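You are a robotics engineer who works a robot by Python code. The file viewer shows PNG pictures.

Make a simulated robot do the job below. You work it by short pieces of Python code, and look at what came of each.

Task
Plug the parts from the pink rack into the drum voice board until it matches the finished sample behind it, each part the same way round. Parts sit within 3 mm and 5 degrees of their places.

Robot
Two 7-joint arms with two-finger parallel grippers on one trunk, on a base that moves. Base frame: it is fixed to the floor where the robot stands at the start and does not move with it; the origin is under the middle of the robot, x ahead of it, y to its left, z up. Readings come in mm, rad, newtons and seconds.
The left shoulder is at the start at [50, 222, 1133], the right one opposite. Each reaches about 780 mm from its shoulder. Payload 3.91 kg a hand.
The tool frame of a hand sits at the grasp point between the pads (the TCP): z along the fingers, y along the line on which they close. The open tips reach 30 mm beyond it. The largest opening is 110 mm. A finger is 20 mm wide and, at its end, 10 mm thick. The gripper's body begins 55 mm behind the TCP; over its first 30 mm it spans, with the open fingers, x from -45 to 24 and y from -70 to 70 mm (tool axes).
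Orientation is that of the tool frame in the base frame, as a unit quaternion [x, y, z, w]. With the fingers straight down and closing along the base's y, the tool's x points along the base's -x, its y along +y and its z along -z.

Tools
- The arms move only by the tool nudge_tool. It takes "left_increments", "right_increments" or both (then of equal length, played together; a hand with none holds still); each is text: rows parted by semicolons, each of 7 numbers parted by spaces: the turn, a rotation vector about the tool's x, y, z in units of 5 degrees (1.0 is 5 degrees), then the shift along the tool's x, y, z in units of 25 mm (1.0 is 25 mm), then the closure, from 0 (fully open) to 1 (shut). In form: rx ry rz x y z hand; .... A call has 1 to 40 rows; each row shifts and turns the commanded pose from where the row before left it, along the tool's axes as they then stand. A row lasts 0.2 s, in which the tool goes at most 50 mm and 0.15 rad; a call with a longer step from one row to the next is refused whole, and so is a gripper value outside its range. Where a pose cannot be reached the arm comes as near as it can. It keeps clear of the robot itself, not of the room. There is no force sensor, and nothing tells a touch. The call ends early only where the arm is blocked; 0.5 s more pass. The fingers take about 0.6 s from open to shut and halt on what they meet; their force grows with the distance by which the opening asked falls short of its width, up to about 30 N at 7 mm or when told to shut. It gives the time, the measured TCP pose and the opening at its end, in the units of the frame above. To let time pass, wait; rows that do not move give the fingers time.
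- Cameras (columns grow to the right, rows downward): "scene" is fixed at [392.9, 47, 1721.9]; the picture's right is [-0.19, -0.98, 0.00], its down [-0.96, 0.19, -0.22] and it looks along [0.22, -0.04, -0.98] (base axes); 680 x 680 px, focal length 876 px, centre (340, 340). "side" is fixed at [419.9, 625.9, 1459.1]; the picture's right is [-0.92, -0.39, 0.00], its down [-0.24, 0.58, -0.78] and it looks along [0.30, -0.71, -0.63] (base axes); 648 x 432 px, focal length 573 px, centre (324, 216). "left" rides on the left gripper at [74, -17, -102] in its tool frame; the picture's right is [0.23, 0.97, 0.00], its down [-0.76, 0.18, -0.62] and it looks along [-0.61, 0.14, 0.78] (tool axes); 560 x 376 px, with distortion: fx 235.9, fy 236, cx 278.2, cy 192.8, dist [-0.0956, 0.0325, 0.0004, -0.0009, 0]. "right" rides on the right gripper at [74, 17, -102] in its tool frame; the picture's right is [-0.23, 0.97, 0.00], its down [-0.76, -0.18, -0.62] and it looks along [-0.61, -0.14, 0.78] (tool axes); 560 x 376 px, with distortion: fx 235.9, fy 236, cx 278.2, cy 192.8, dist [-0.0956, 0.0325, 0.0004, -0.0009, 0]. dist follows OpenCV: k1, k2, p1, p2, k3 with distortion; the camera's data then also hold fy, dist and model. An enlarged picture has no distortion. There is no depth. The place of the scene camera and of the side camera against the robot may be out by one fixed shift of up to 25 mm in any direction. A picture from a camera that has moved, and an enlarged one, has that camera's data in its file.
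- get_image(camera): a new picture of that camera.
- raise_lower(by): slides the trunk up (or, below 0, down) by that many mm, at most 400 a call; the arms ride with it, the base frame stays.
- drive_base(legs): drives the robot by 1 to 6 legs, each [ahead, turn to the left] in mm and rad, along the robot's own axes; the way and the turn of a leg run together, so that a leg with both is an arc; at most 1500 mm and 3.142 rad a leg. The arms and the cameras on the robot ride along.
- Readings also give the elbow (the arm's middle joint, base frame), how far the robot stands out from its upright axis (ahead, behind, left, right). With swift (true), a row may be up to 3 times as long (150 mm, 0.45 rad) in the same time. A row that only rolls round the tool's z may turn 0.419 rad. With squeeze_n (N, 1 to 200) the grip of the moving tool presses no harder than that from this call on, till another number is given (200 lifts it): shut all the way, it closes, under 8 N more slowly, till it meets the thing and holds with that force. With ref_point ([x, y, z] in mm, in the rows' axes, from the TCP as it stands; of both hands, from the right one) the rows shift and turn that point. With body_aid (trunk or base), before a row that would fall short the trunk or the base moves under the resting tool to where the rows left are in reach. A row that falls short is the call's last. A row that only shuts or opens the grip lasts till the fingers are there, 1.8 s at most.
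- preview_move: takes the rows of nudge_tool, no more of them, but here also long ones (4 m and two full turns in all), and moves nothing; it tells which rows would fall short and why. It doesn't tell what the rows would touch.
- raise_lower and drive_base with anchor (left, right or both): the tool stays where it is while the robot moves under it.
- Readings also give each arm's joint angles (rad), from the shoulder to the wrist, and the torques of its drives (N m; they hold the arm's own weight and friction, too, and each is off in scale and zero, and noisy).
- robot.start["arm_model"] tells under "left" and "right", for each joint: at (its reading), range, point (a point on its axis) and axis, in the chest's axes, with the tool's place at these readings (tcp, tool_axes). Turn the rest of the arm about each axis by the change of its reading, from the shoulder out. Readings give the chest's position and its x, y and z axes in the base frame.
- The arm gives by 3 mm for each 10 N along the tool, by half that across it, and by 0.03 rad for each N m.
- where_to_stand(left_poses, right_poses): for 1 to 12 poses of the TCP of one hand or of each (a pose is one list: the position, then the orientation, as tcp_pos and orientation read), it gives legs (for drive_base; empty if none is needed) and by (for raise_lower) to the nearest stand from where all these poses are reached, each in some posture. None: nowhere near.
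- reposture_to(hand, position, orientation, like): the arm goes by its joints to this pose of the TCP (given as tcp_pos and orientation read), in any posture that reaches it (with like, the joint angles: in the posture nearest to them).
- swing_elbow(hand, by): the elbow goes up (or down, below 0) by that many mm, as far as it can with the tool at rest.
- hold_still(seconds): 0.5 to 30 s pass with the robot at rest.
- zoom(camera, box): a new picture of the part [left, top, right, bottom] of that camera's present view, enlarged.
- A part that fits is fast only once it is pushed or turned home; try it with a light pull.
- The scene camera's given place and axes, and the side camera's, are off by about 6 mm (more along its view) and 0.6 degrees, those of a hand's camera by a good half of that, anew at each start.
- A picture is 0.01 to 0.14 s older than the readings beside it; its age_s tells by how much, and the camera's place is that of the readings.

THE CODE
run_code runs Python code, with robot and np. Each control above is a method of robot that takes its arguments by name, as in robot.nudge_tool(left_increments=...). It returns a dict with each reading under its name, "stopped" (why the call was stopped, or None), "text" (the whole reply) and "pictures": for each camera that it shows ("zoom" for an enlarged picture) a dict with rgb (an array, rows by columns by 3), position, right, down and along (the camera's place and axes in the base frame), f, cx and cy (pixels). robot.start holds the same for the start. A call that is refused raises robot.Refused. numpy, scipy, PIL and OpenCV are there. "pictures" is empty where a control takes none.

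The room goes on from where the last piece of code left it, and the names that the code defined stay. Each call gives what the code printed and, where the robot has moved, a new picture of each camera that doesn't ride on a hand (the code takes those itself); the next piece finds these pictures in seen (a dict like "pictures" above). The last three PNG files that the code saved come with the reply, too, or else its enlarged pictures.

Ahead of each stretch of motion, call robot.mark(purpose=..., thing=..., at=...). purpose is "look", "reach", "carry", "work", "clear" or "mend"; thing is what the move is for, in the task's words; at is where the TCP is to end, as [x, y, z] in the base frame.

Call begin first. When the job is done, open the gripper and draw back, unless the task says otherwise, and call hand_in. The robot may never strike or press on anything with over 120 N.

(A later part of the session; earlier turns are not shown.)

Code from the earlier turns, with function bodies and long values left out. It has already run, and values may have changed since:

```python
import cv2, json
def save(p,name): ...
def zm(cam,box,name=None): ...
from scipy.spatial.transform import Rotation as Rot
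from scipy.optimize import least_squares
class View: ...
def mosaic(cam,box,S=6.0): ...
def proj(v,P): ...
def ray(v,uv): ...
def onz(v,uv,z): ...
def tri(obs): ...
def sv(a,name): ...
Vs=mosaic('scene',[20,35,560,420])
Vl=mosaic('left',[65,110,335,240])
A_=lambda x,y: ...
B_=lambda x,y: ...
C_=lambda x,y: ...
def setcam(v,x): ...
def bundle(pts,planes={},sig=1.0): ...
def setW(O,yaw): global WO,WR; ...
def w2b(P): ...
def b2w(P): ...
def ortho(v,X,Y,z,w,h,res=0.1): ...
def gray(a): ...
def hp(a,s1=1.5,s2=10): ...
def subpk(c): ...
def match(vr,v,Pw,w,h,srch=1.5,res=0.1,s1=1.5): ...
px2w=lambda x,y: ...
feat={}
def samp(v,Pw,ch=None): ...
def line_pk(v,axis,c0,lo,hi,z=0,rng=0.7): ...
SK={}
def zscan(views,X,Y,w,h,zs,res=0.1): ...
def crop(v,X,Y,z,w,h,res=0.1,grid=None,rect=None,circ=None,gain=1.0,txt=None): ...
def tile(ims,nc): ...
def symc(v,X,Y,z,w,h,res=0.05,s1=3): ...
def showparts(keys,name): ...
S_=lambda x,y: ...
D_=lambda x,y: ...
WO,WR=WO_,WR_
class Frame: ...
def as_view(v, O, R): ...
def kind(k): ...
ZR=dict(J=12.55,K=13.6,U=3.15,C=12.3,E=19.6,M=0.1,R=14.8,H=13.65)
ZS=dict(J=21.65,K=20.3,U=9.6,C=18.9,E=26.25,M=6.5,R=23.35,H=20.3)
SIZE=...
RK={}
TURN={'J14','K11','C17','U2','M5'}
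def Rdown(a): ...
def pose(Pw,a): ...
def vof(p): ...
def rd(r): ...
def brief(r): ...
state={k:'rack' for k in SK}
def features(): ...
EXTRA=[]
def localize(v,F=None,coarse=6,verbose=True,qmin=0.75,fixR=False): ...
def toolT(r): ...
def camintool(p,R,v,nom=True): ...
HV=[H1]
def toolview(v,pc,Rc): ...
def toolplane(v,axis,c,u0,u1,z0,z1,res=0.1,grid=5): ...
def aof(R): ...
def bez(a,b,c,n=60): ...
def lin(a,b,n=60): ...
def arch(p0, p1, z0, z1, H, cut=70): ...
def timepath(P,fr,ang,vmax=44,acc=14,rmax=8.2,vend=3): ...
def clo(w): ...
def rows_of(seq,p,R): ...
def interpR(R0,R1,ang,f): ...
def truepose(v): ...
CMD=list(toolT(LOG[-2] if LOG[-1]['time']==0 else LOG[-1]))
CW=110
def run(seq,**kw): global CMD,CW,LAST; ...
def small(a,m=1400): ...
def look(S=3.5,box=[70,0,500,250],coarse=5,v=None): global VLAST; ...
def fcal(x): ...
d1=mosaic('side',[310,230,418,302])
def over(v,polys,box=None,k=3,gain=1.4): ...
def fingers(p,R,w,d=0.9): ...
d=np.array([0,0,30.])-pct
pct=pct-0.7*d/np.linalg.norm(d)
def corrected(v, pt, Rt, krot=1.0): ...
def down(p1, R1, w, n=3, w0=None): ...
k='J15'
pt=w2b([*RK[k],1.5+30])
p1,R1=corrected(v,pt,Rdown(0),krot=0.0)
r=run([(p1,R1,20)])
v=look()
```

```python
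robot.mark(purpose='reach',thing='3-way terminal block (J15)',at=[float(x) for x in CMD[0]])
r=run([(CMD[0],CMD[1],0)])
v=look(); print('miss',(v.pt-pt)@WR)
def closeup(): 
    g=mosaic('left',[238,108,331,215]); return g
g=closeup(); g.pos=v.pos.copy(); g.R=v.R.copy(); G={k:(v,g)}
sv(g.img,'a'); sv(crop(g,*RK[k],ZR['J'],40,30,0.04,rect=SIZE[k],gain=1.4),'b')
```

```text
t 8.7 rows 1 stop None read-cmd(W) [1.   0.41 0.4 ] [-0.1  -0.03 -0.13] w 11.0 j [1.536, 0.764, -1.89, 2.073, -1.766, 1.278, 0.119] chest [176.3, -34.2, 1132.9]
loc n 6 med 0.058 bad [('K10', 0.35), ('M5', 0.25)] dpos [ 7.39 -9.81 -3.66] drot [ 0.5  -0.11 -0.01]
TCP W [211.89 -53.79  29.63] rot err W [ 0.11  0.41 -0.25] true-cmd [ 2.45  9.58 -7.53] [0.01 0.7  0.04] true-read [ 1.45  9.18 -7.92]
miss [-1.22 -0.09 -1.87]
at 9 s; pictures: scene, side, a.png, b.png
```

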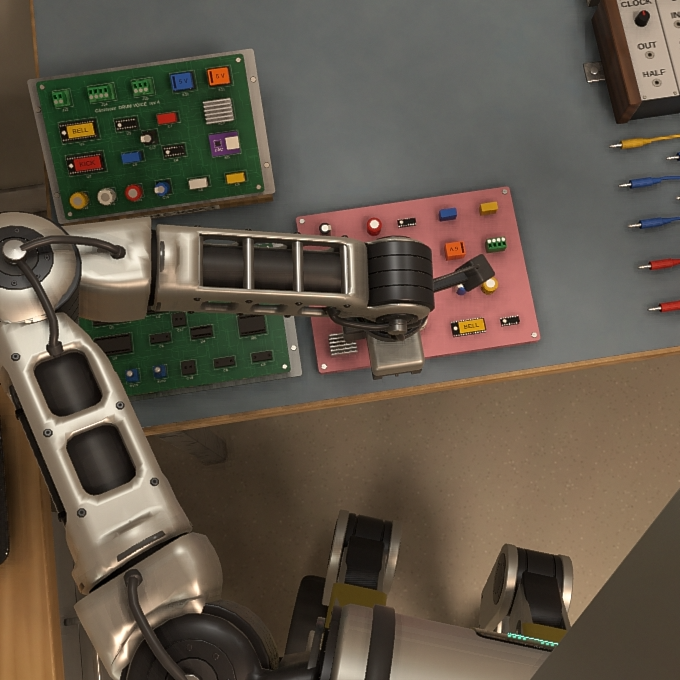

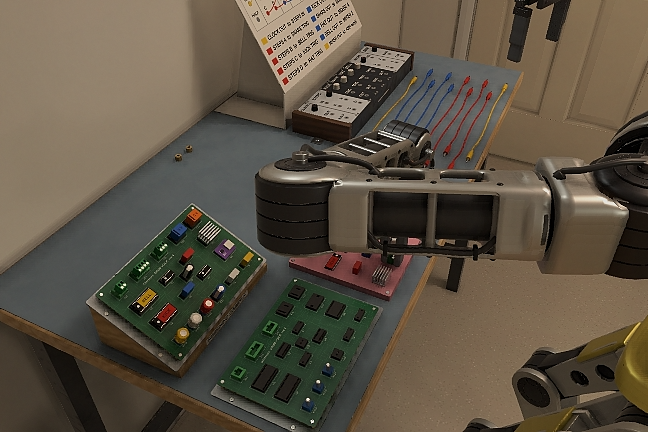

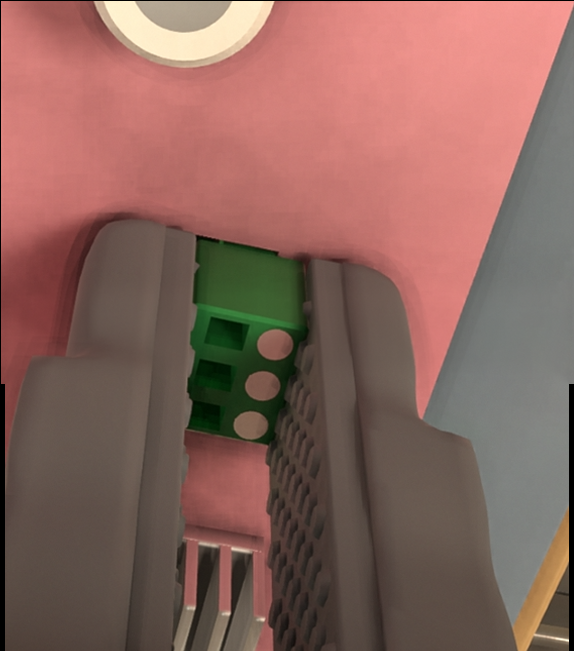

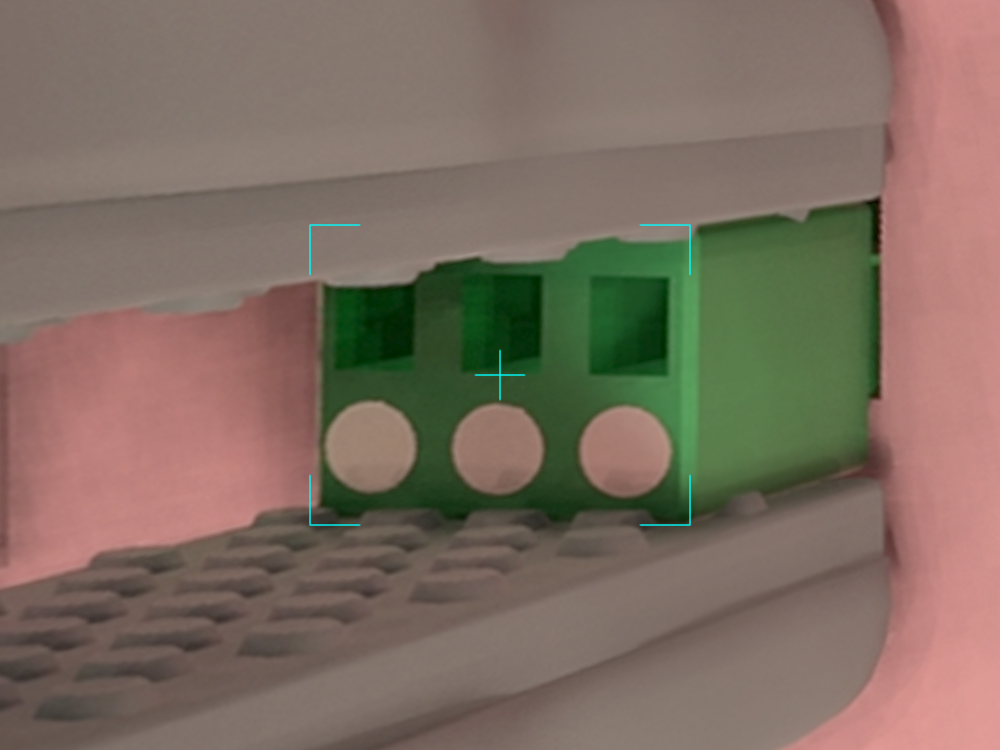

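```python
dRc=Rot.from_matrix(np.array([u.R0.T@u.R for u in [Vl]+HV[:-1]])); print(dRc.as_rotvec(degrees=True))
dRc=dRc.mean().as_matrix()
def features():
    F=[]
    for k in feat:
        if k[0]=='L': F.append((k,feat[k][0]*[1,1,0],9,4.2,Vs))
    for X in np.arange(-101,102,14.4):
        for Y in np.arange(-66,67,12):
            if abs(X)>95 and abs(Y)>58: continue
            if any(abs(X-s[0])<s[2]/2+5.5 and -s[3]/2-8<Y-s[1]<s[3]/2+5+(4 if k[0]=='R' else 0) for k,s in SK.items()): continue
            if -60<X<20 and 30<Y<41: continue
            F.append(('T%d,%d'%(X,Y),np.array([X,Y,0]),10,9,Vs))
    for k in SK:
        kd=kind(k); w,h=SIZE[k]
        if state[k]=='rack':
            P=np.array([*RK[k],ZR[kd]])
            if kd=='K': F.append((k,P,w-1.5,h-1.5,Vs))
            elif k in('U1','U2'):
                sg=1 if k=='U1' else -1
                F.append((k,P+[-11.5*sg,0,0],10,10,Vs)); F.append((k+'t',P+[3.5*sg,0,0],18,8,Vs))
            elif k in('U3','U4'): F.append((k,P+[-6.1,0,0],5,5,Vs))
            elif kd=='J': F.append((k,P+[0,2.9 if k=='J14' else -2.9,0],w-0.4,5,Vs))
            elif kd=='E': F.append((k,P,9,9,Vs))
            elif kd=='R': F.append((k,P,10.5,10.5,Vs if k!='RV19' else HV[1]))
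            elif kd=='M': F.append((k,P+[7.2,5.3,0],10,4,Vs))
    return F+EXTRA
def localize(v,F=None,coarse=6,verbose=True,qmin=0.75,sigR=0.07):
    F=features() if F is None else F
    H,W=v.img.shape[:2]; Rp=v.R0@dRc
    for it,(srch,res) in enumerate([(coarse,0.2),(1.0,0.1),(0.6,0.1)]):
        ob=[]
        for k,Pw,w,h,vr in F:
            q=(w2b(Pw)-v.pos)@v.R; uv=proj(v,w2b(Pw))
            if q[2]<20 or not(10<uv[0]<W-10 and 10<uv[1]<H-10): continue
            blur=max(0.2,0.8*q[2]/v.f)
            u,c,d=match(vr,v,Pw,w,h,srch=srch,res=res,s1=blur/res)
            if c>(qmin-0.1 if it==0 else qmin): ob.append((k,w2b(Pw),u,c,d))
        if it==0:
            D=np.array([o[4] for o in ob]); cnt=[(np.linalg.norm(D-d,axis=1)<1.8).sum() for d in D]; d0=D[np.argmax(cnt)]
            ob=[o for o in ob if np.linalg.norm(o[4]-d0)<2.5]
        P=np.array([o[1] for o in ob]); U=np.array([o[2] for o in ob]); p0,R0=v.pos.copy(),v.R.copy()
        dist=((P-p0)@R0)[:,2]; wt=np.array([0.5 if o[0][0]=='T' else 1 for o in ob])
        def f(x):
            v.pos=p0+x[:3]; v.R=Rot.from_rotvec(x[3:]/150).as_matrix()@R0
            return np.r_[((proj(v,P)-U)*(wt*dist/v.f)[:,None]).ravel(),Rot.from_matrix(v.R@Rp.T).as_rotvec(degrees=True)/sigR*0.04]
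        s=least_squares(f,np.zeros(6),loss='soft_l1' if it==0 else 'cauchy',f_scale=0.2 if it==0 else 0.1); e=f(s.x)[:-3].reshape(-1,2)/wt[:,None]
    v.ob=ob; v.err=e; en=np.linalg.norm(e,axis=1)
    if verbose: print('loc n',len(ob),'med',np.median(en).round(3),'bad',[(o[0],round(float(x),2)) for o,x in zip(ob,en) if x>0.2],'drot',np.degrees(Rot.from_matrix(v.R@Rp.T).as_rotvec()))
    return v
state['J15']='hand'
for u in HV[1:]:
    localize(u,coarse=2); u.pt,u.Rt=truepose(u); print(b2w(u.pt),(u.pt-u.r['cmd'][0])@WR,Rot.from_matrix(u.Rt@Rdown(0).T).as_rotvec(degrees=True)@WR,[o[0] for o in u.ob])
g.pos=v.pos.copy(); g.R=v.R.copy()
sv(tile([crop(x,*RK[k],ZR['J'],26,20,0.04,rect=SIZE[k],gain=1.4) for x in (Vs,HV[-2],g)],3),'b')
```

```text
[[-0.05  0.1   0.13]
 [ 0.07  0.1   0.02]
 [ 0.03  0.1  -0.03]
 [-0.02  0.15 -0.01]
 [ 0.06  0.07  0.03]]
loc n 10 med 0.023 bad [] drot [-0.03 -0.01  0.03]
[215.27 -49.6   56.4 ] [ 3.31  7.7  -6.58] [-0.14  0.27  0.28] ['J13', 'K10', 'U1', 'U3', 'C17', 'U2', 'U2t', 'M5', 'RV19', 'RV20']
loc n 8 med 0.026 bad [] drot [-0.02  0.06  0.04]
[213.44 -51.71  32.62] [ 3.66  9.67 -5.54] [-0.19 -0.21 -0.26] ['J13', 'K10', 'U1', 'C17', 'U2', 'U2t', 'M5', 'RV19']
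loc n 8 med 0.027 bad [] drot [-0.06  0.03 -0.04]
[212.17 -54.11  31.34] [ 2.74  9.27 -5.82] [-0.22 -0.2  -0.28] ['J13', 'K10', 'U1', 'C17', 'U2', 'U2t', 'M5', 'RV19']
loc n 8 med 0.029 bad [] drot [-0.06  0.09 -0.06]
[212.11 -54.03  31.04] [ 2.67  9.35 -6.11] [-0.16 -0.21 -0.26] ['J13', 'K10', 'U1', 'C17', 'U2', 'U2t', 'M5', 'RV19']
at 9 s; pictures: b.png
```

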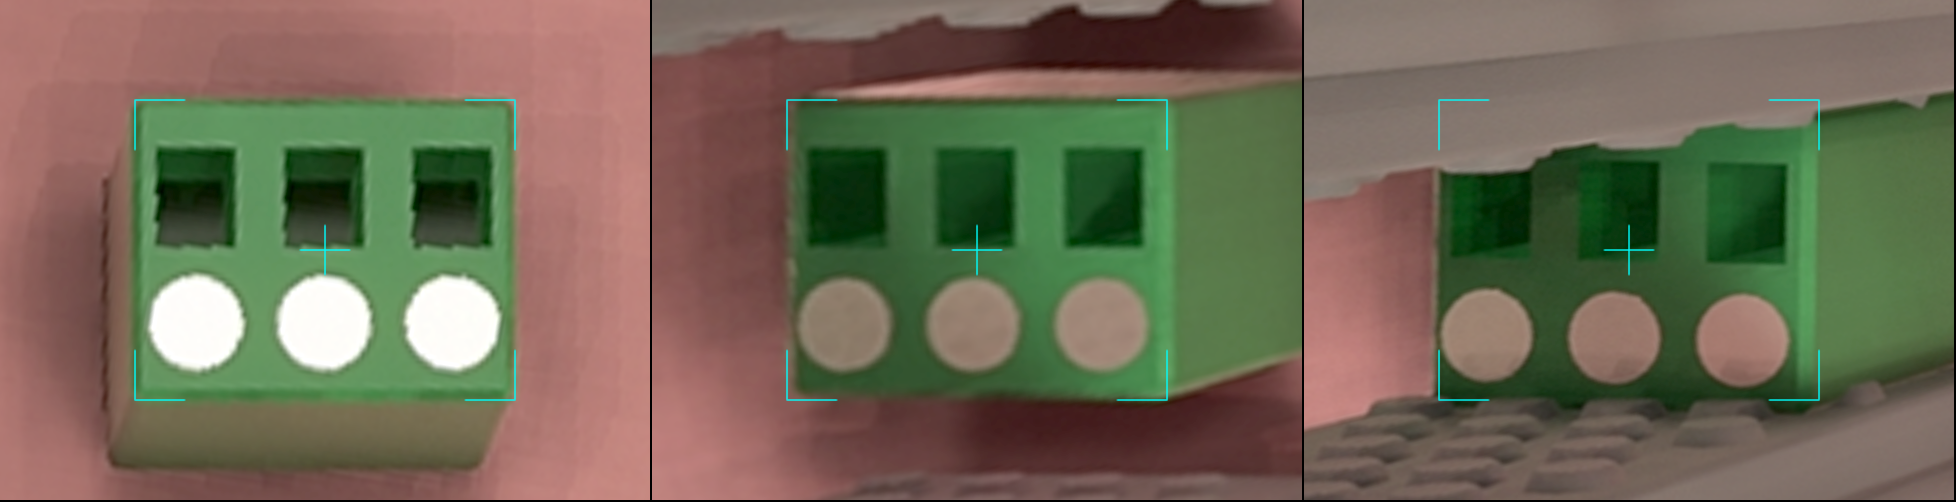

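```python
NAME=dict(J13='2-way terminal block (J13)',J14='4-way terminal block (J14)',J15='3-way terminal block (J15)',K10='blue relay (K10)',K11='orange relay (K11)',U1='BELL chip (U1)',U2='KICK chip (U2)',U3='small chip (U3)',U4='small chip (U4)',M5='DAC module (M5)',H12='heat sink (H12)',C6='blue box capacitor (C6)',C7='red box capacitor (C7)',C8='white box capacitor (C8)',C9='yellow box capacitor (C9)',C16='blue round capacitor (C16)',C17='black round capacitor (C17)',RV18='yellow knob (RV18)',RV19='white knob (RV19)',RV20='red knob (RV20)')
def travel(p1,R1,ang,z0,z1,H,w0,w1,offz,**kw):
    # z0,z1,H: true TCP heights in the work frame; offz = cmd z - true z
    P,fr=arch(CMD[0],p1,WO[2]+z0+offz,WO[2]+z1+offz,WO[2]+H+offz,cut=kw.pop('cut',80))
    Q,f=timepath(P,fr,ang,**kw)
    return [(q,interpR(CMD[1],R1,ang,ff),w0+(w1-w0)*min(1,ff*2)) for q,ff in zip(Q,f)]
v=HV[-1]
pt=w2b([SK[k][0]-0.7,SK[k][1],40.14+15]); p1,R1=corrected(v,pt,Rdown(0),krot=0)
seq=travel(p1,R1,0,52,66,86,0,0,CMD[0][2]-v.pt[2])
print(np.array([b2w(s[0]+v.pt-CMD[0]) for s in seq]))
print(robot.preview_move(left_increments=rows_of(seq,*CMD))['text'])
robot.mark(purpose='carry',thing=NAME[k],at=[float(x) for x in p1])
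r=run(seq)
v=look(); print('miss',(v.pt-pt)@WR)
g=closeup(); g.pos=v.pos.copy(); g.R=v.R.copy()
sv(small(v.img),'a'); sv(over(g,[],k=2),'b')
```

```text
[[212.11 -54.03  40.66]
 [210.62 -53.29  61.07]
 [195.93 -45.94  76.64]
 [165.14 -30.52  84.77]
 [126.76 -11.31  86.  ]
 [ 88.32   7.92  86.  ]
 [ 51.98  26.12  85.59]
 [ 23.78  40.23  82.52]
 [  4.92  49.67  75.53]
 [ -0.55  52.4   62.75]
 [ -0.55  52.4   55.14]]
every row is in reach
t 11.3 rows 11 stop None read-cmd(W) [-0.64 -0.07  0.5 ] [-0.1  -0.03 -0.04] w 11.0 j [1.595, 1.36, -1.85, 1.873, -1.641, 1.321, -0.702] chest [176.2, -34.2, 1132.4]
loc n 31 med 0.026 bad [] drot [ 0.06  0.05 -0.11]
TCP W [-3.71 50.43 55.9 ] rot err W [-0.05 -0.18 -0.3 ] true-cmd [-0.49  7.37 -5.35] [-0.16  0.12 -0.  ] true-read [ 0.15  7.45 -5.85]
miss [-3.16 -1.97  0.76]
at 11 s; pictures: scene, side, a.png, b.png
```

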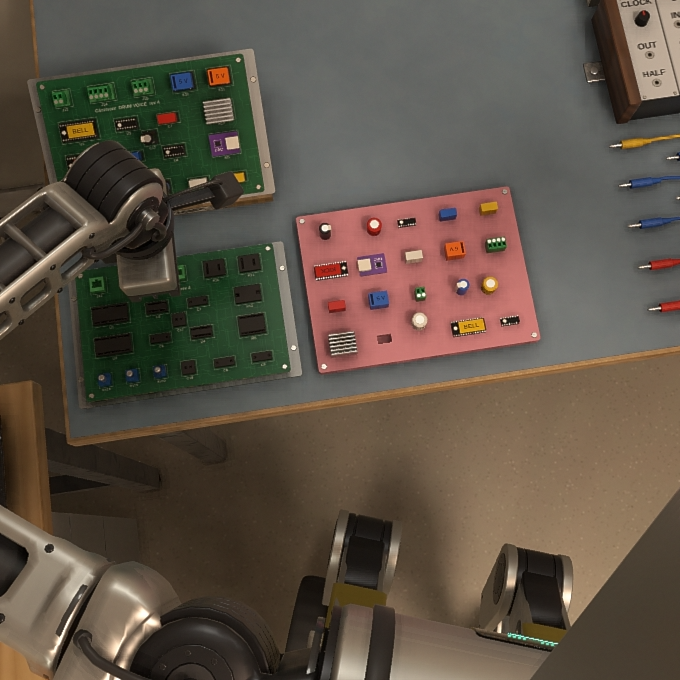

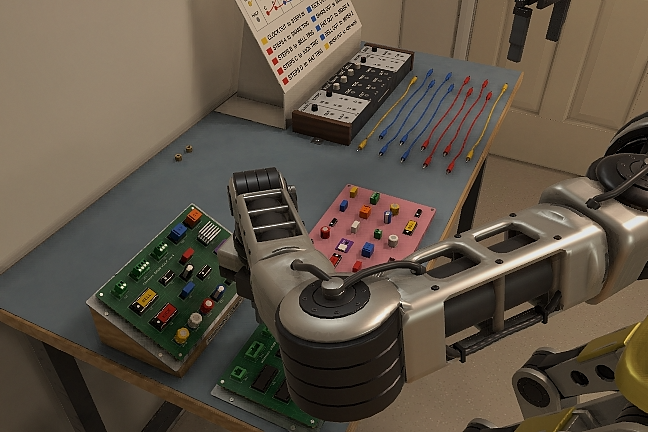

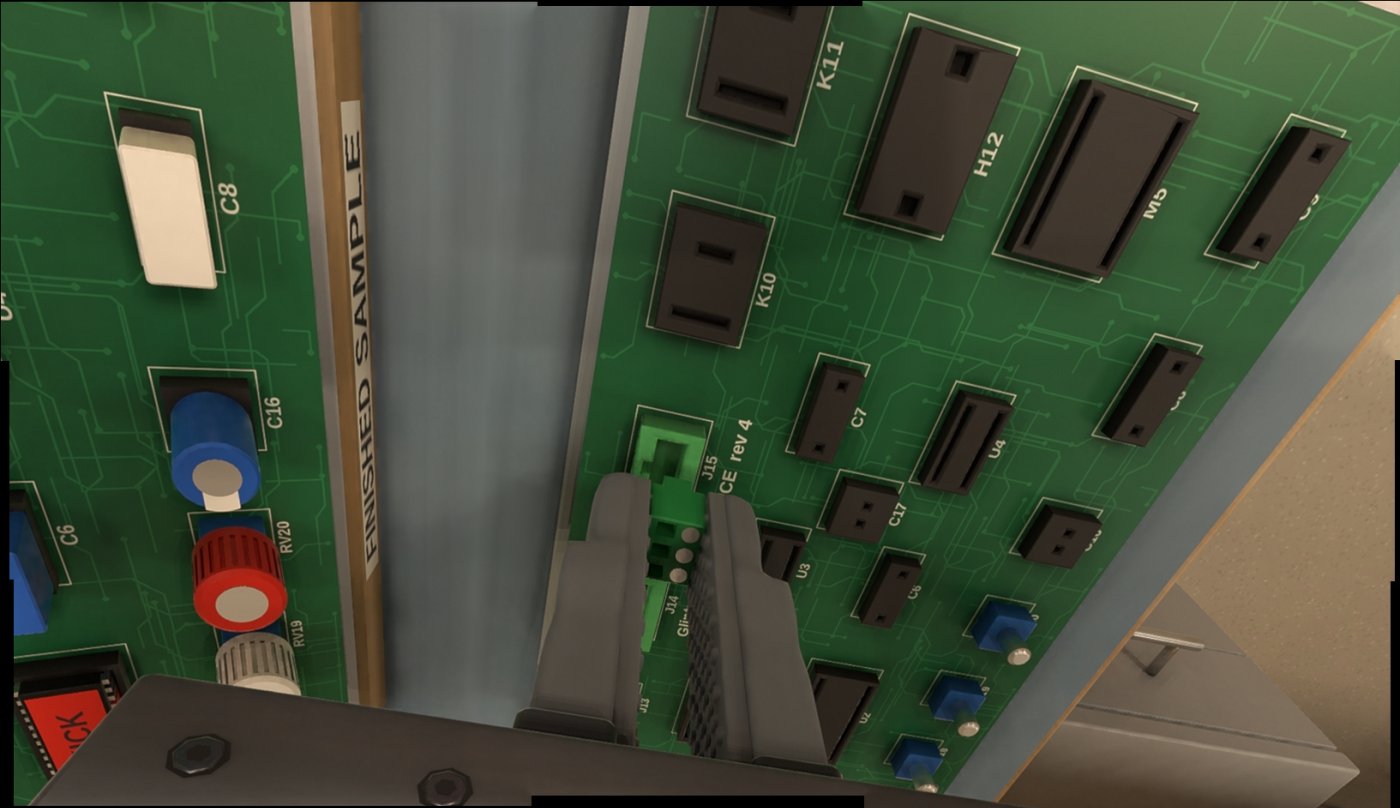

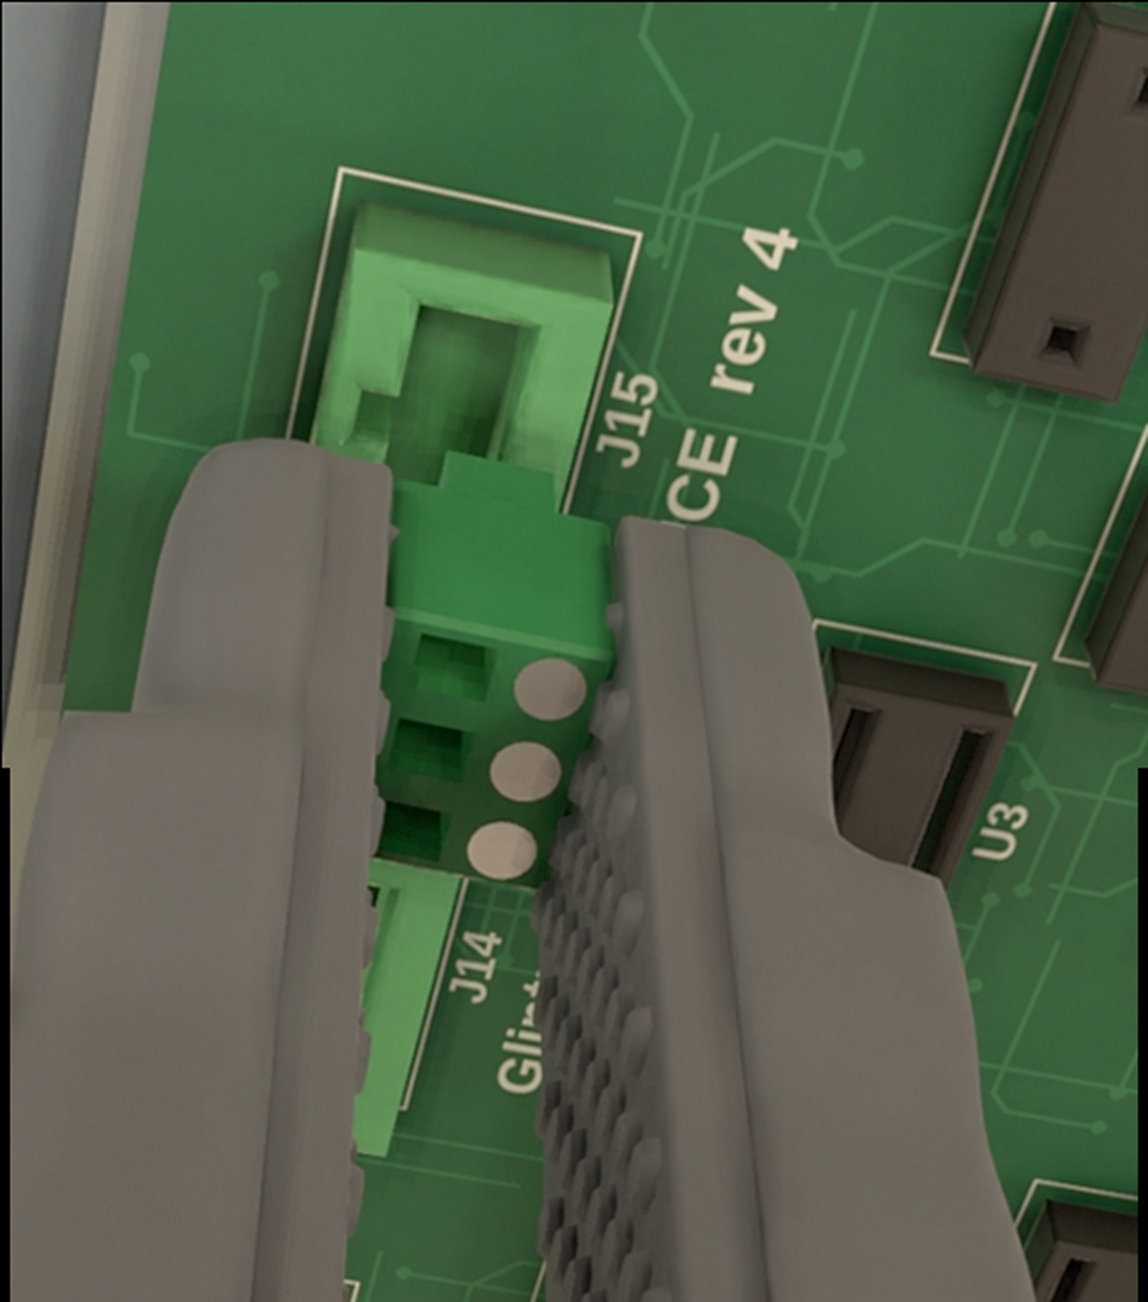

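```python
def inhand_nom(k,vg):
    # part frame (origin top centre, axes = work axes as it stood in the rack) in the tool frame
    return vg.Rt.T@(w2b([*RK[k],ZR[kind(k)]])-vg.pt), vg.Rt.T@WR
def partview(g,v,IH):
    # view g, moved so that the held part's frame falls on the work frame
    return as_view(g,v.pt+v.Rt@IH[0],v.Rt@IH[1])
def planeimg(u,axis,c,r1,r2,res=0.04,gain=1.4,marks=(),step=2):
    # axis 2: top plane (x right,y up); axis 0: end plane (y left..right, z up)
    a_=np.arange(r1[0],r1[1],res); b_=np.arange(r2[1],r2[0],-res); G=np.zeros((len(b_),len(a_),3)); G[...,axis]=c
    i1,i2=(0,1) if axis==2 else (1,2)
    G[...,i1]=a_[None,:]; G[...,i2]=b_[:,None]
    uv=proj(u,w2b(G)).astype(np.float32); a=cv2.remap(u.img,uv[...,0],uv[...,1],cv2.INTER_CUBIC)
    a=np.ascontiguousarray((255*(a/255.)**(1/gain)).astype(np.uint8))
    f=lambda x,y:(int(round((x-r1[0])/res)),int(round((r2[1]-y)/res)))
    for x in np.arange(np.ceil(r1[0]/step)*step,r1[1],step):
        for y in np.arange(np.ceil(r2[0]/step)*step,r2[1],step):
            if x==0 or y==0: cv2.drawMarker(a,f(x,y),(255,255,0),cv2.MARKER_CROSS,7,1)
            else: cv2.drawMarker(a,f(x,y),(0,255,255),cv2.MARKER_CROSS,3,1)
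        cv2.putText(a,'%g'%x,(f(x,0)[0]-8,10),cv2.FONT_HERSHEY_SIMPLEX,0.35,(255,255,0),1,cv2.LINE_AA)
    for y in np.arange(np.ceil(r2[0]/step)*step,r2[1],step): cv2.putText(a,'%g'%y,(1,f(0,y)[1]+4),cv2.FONT_HERSHEY_SIMPLEX,0.35,(255,255,0),1,cv2.LINE_AA)
    return a
vg=G[k][0]; IH=inhand_nom(k,vg); pre=as_view(HV[-3],w2b([*RK[k],ZR['J']]),WR); now=partview(g,v,IH)
sv(tile([planeimg(pre,2,0,(-10,10),(-8,8)),planeimg(now,2,0,(-10,10),(-8,8))],2),'a')
sv(tile([planeimg(pre,0,7.6,(-8,8),(-24,3)),planeimg(now,0,7.6,(-8,8),(-24,3))],2),'b')
h=mosaic('scene',[330,285,443,398]); h.pos=Vs.pos.copy(); h.R=Vs.R.copy()
sv(tile([crop(h,*RK[k],-2,26,16,0.04,rect=(15.2,6),gain=1.4),crop(g,*SK[k][:2],7.1,26,16,0.04,rect=(15.2,6),gain=1.2)],2),'c')
```

```text
at 11 s; pictures: a.png, b.png, c.png
```

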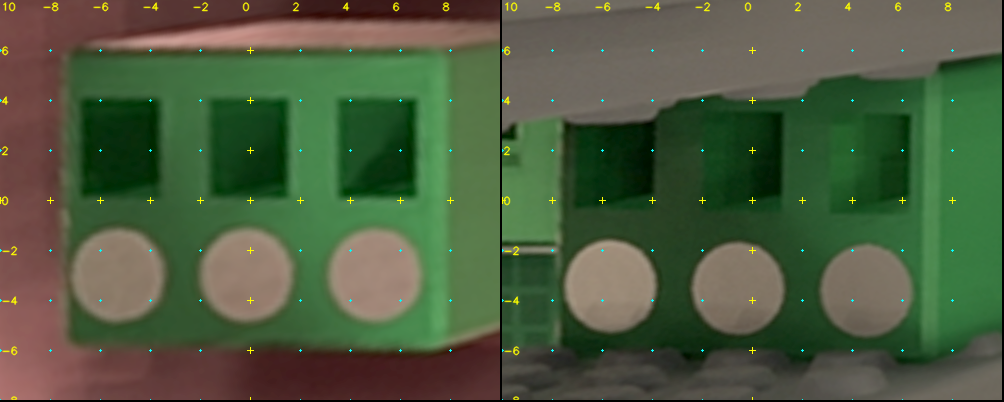

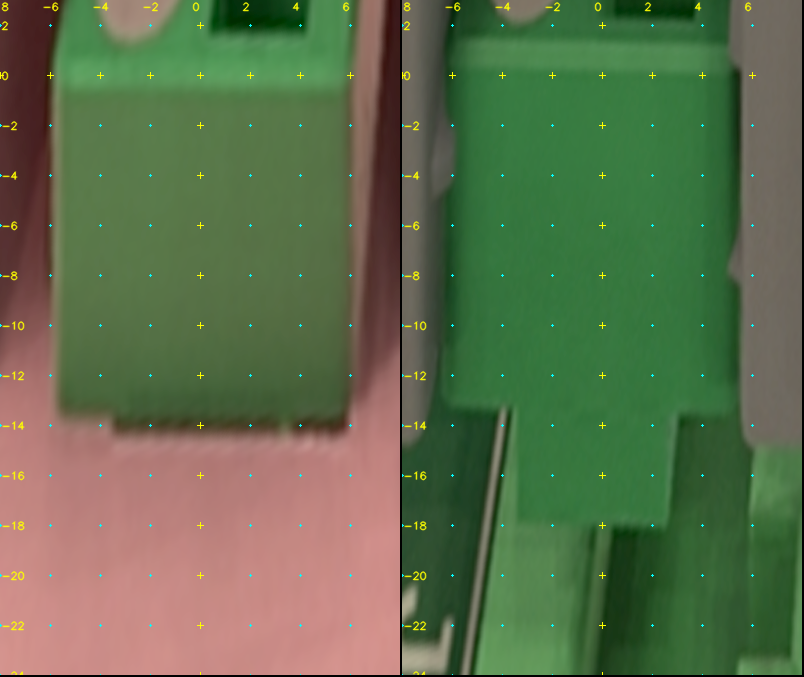

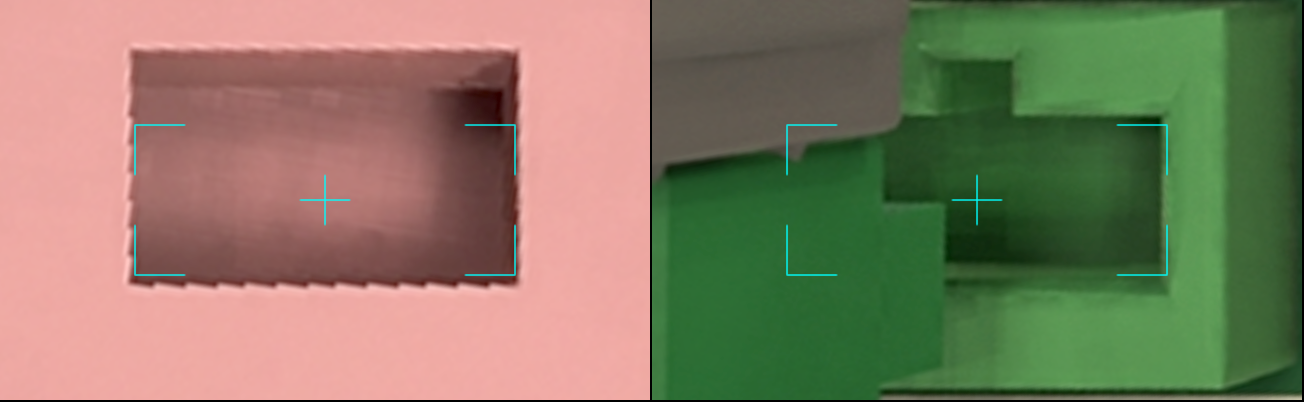

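```python
def adj(IH,dx=0,dy=0,dz=0,yaw=0,tx=0,ty=0):
    return IH[0]+IH[1]@np.array([dx,dy,dz]), IH[1]@Rot.from_rotvec([tx,ty,yaw],degrees=True).as_matrix()
def tool_for(k,IH,ztop,Rw=None):
    Rp=WR@(np.diag([-1.,-1,1]) if k in TURN else np.eye(3))
    R=Rp@IH[1].T
    return w2b([*SK[k][:2],ztop])-R@IH[0],R
def partpose(k,v,IH,depth):
    p=v.pt+v.Rt@IH[0]; R=v.Rt@IH[1]; Rp=WR@(np.diag([-1.,-1,1]) if k in TURN else np.eye(3))
    top=b2w(p); tip=b2w(p-R[:,2]*depth)
    print('PART top dXY',top[:2]-SK[k][:2],'above seat %.2f'%(top[2]-ZS[kind(k)]),'tip dXY',tip[:2]-SK[k][:2],'tip z %.2f'%tip[2],'rot',Rot.from_matrix(R@Rp.T).as_rotvec(degrees=True)@WR)
    return top,tip
IH=adj(inhand_nom(k,vg),-0.45,-0.55,0,-1.1,0.7,-1.2)
partpose(k,v,IH,19)
pt,Rt=tool_for(k,IH,21.65+5+1.5); p1,R1=corrected(v,pt,Rt)
print('cmd step',(p1-CMD[0])@WR,Rot.from_matrix(R1@CMD[1].T).as_rotvec(degrees=True)@WR)
robot.mark(purpose='carry',thing=NAME[k],at=[float(x) for x in p1])
r=run(down(p1,R1,0,3))
v=look(); print('miss',(v.pt-pt)@WR); partpose(k,v,IH,19)
g=closeup(); g.pos=v.pos.copy(); g.R=v.R.copy(); sv(over(g,[],[80,100,480,500],k=2),'b')
```

```text
PART top dXY [-3.32 -2.16] above seat 15.76 tip dXY [-2.93 -1.9 ] tip z 18.41 rot [ 0.8  -1.17 -1.14]
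cmd step [ 3.69  2.41 -9.25] [-0.8   1.17  1.14]
t 12.1 rows 3 stop None read-cmd(W) [-0.41 -0.6   1.06] [-0.29 -0.09 -0.21] w 11.0 j [1.56, 1.314, -1.861, 1.838, -1.653, 1.304, -0.668] chest [175.2, -34.5, 1137.8]
loc n 27 med 0.018 bad [] drot [-0.04 -0.12 -0.02]
TCP W [ 0.66 53.24 45.63] rot err W [-0.85  1.02  0.78] true-cmd [ 0.19  7.78 -6.37] [-0.16  0.14 -0.07] true-read [ 0.6   8.38 -7.42]
miss [ 0.68  0.4  -1.02]
PART top dXY [0.67 0.4 ] above seat 5.48 tip dXY [0.66 0.4 ] tip z 8.13 rot [ 0.    0.03 -0.07]
at 12 s; pictures: scene, side, b.png
```

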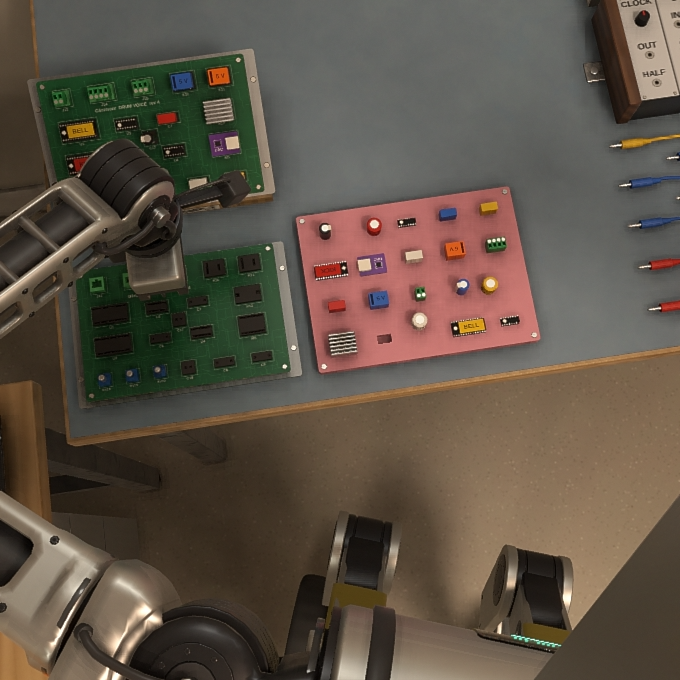

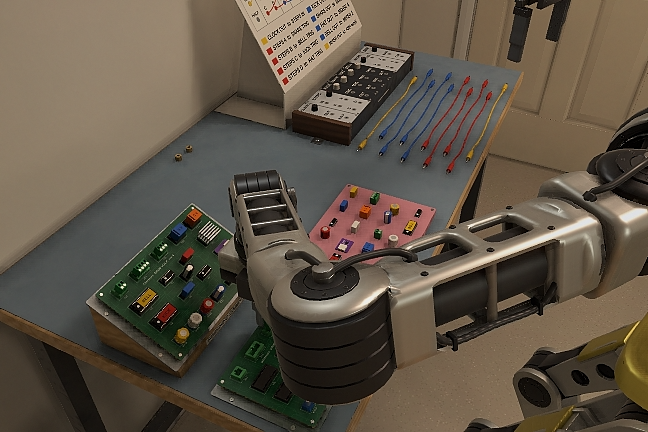

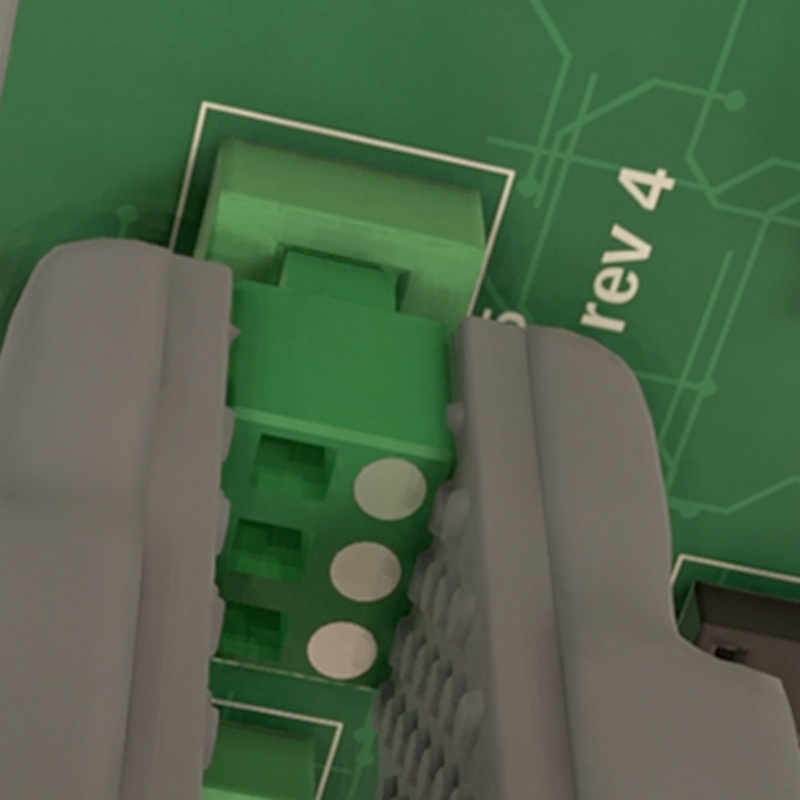

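```python
def push(p1,R1,w=0,first=0.5,step=3.0):
    p0,R0=CMD; dz=p0[2]-p1[2]; seq=[(np.r_[p1[:2],p0[2]-first],R1,w)]
    n=int(np.ceil((dz-first)/step))
    for i in range(1,n+1): seq.append((np.r_[p1[:2],p0[2]-first-(dz-first)*i/n],R1,w))
    return seq
pt,Rt=tool_for(k,IH,21.65-2.5); p1,R1=corrected(v,pt,Rt,krot=0)
robot.mark(purpose='work',thing=NAME[k],at=[float(x) for x in p1])
print(LAST['left_joint torques'])
r=run(push(p1,R1)); print(LAST['left_joint torques'])
v=look(); print('miss',(v.pt-pt)@WR); partpose(k,v,IH,19)
g=closeup(); g.pos=v.pos.copy(); g.R=v.R.copy(); sv(over(g,[],[80,100,480,500],k=2),'b')
seat=as_view(g,w2b([*SK[k][:2],21.65]),WR)
sv(tile([planeimg(seat,2,0,(-10,10),(-8,8)),planeimg(seat,0,7.6,(-8,8),(-24,3))],2),'a')
```

```text
[8.33, -0.16, 5.62, -0.16, 0.15, 0.05, -0.11]
t 13.1 rows 4 stop None read-cmd(W) [-1.44  0.02  2.74] [ 0.03 -0.24 -0.21] w 11.0 j [1.548, 1.312, -1.866, 1.833, -1.662, 1.286, -0.67] chest [174.7, -34.4, 1137.9]
[6.5, -0.24, 4.99, 0.09, 0.1, -0.38, -0.03]
loc n 26 med 0.014 bad [] drot [-0.04 -0.04 -0.07]
TCP W [-0.24 52.93 39.88] rot err W [-0.82  1.    0.8 ] true-cmd [-0.04  7.87 -4.14] [-0.12  0.13 -0.05] true-read [ 1.41  7.84 -6.88]
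miss [-0.22  0.09  2.23]
PART top dXY [-0.23  0.1 ] above seat -0.27 tip dXY [-0.23  0.12] tip z 2.38 rot [ 0.04  0.01 -0.05]
at 13 s; pictures: scene, side, b.png, a.png
```

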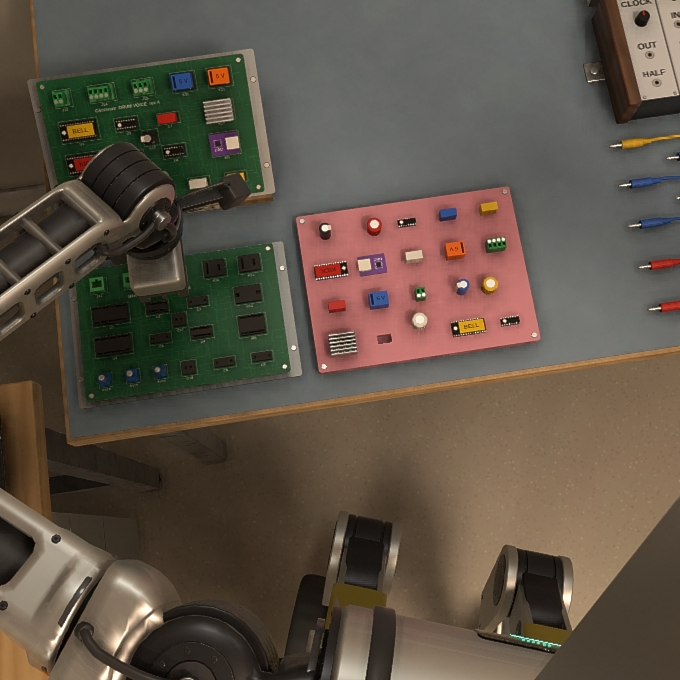

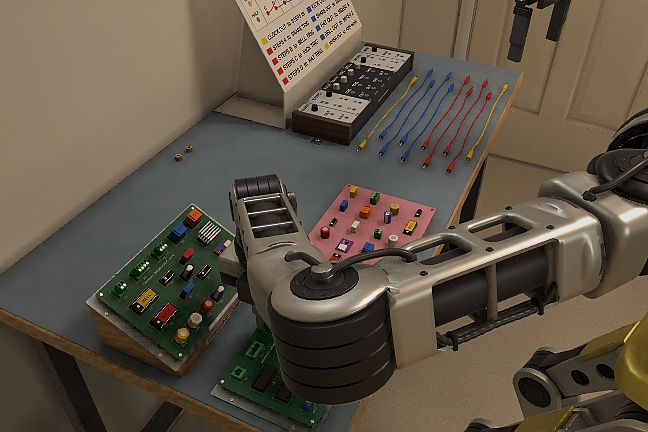

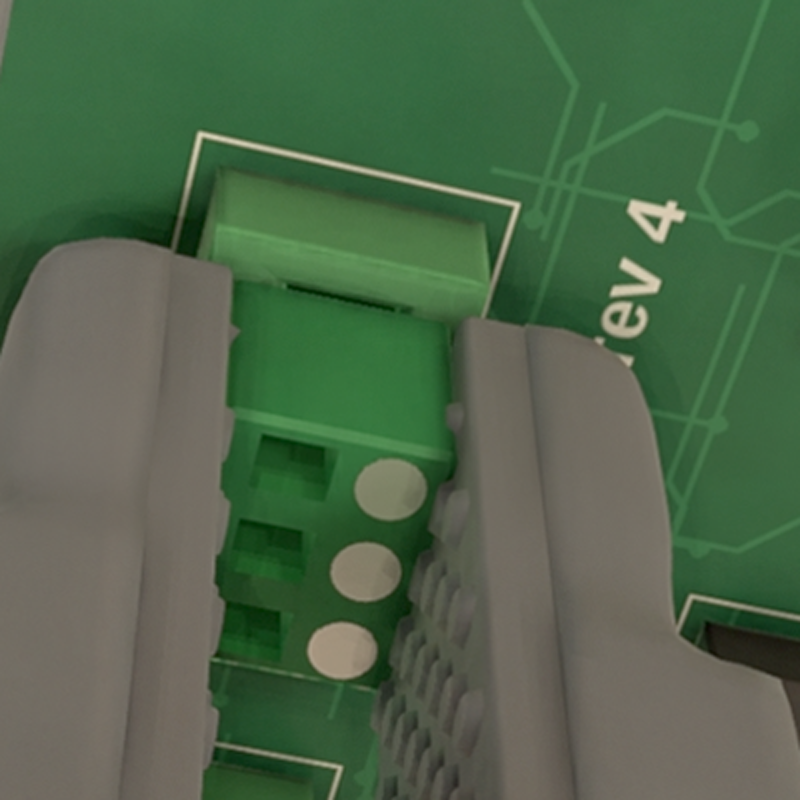

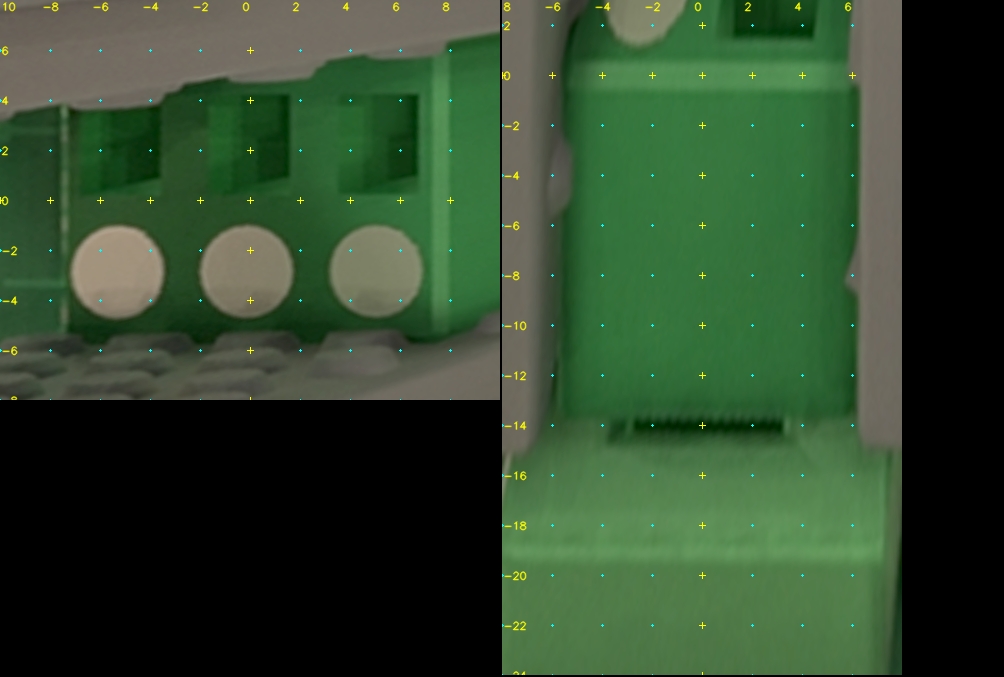

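```python
p1=CMD[0]+[0,0,3.6]
robot.mark(purpose='work',thing=NAME[k],at=[float(x) for x in p1])
r=run([(p1,CMD[1],0)]); print(LAST['left_joint torques'])
v=look(); partpose(k,v,IH,19)
g=closeup(); g.pos=v.pos.copy(); g.R=v.R.copy()
seat=as_view(g,w2b([*SK[k][:2],21.65]),WR)
sv(tile([planeimg(seat,2,0,(-10,10),(-8,8)),planeimg(seat,0,7.6,(-8,8),(-24,3))],2),'a')
```

```text
t 13.5 rows 1 stop None read-cmd(W) [-1.44  0.02 -0.86] [ 0.03 -0.24 -0.21] w 11.0 j [1.548, 1.314, -1.864, 1.834, -1.66, 1.288, -0.67] chest [175.3, -34.4, 1137.6]
[9.35, 0.46, 6.65, 0.24, 0.15, 0.17, -0.07]
loc n 26 med 0.017 bad [] drot [-0.07 -0.1  -0.05]
TCP W [-0.3  52.91 39.87] rot err W [-0.84  0.96  0.8 ] true-cmd [-0.1   7.84 -7.75] [-0.14  0.08 -0.04] true-read [ 1.35  7.82 -6.89]
PART top dXY [-0.27  0.07] above seat -0.28 tip dXY [-0.26  0.08] tip z 2.37 rot [ 0.02 -0.03 -0.04]
at 14 s; pictures: scene, side, a.png
```

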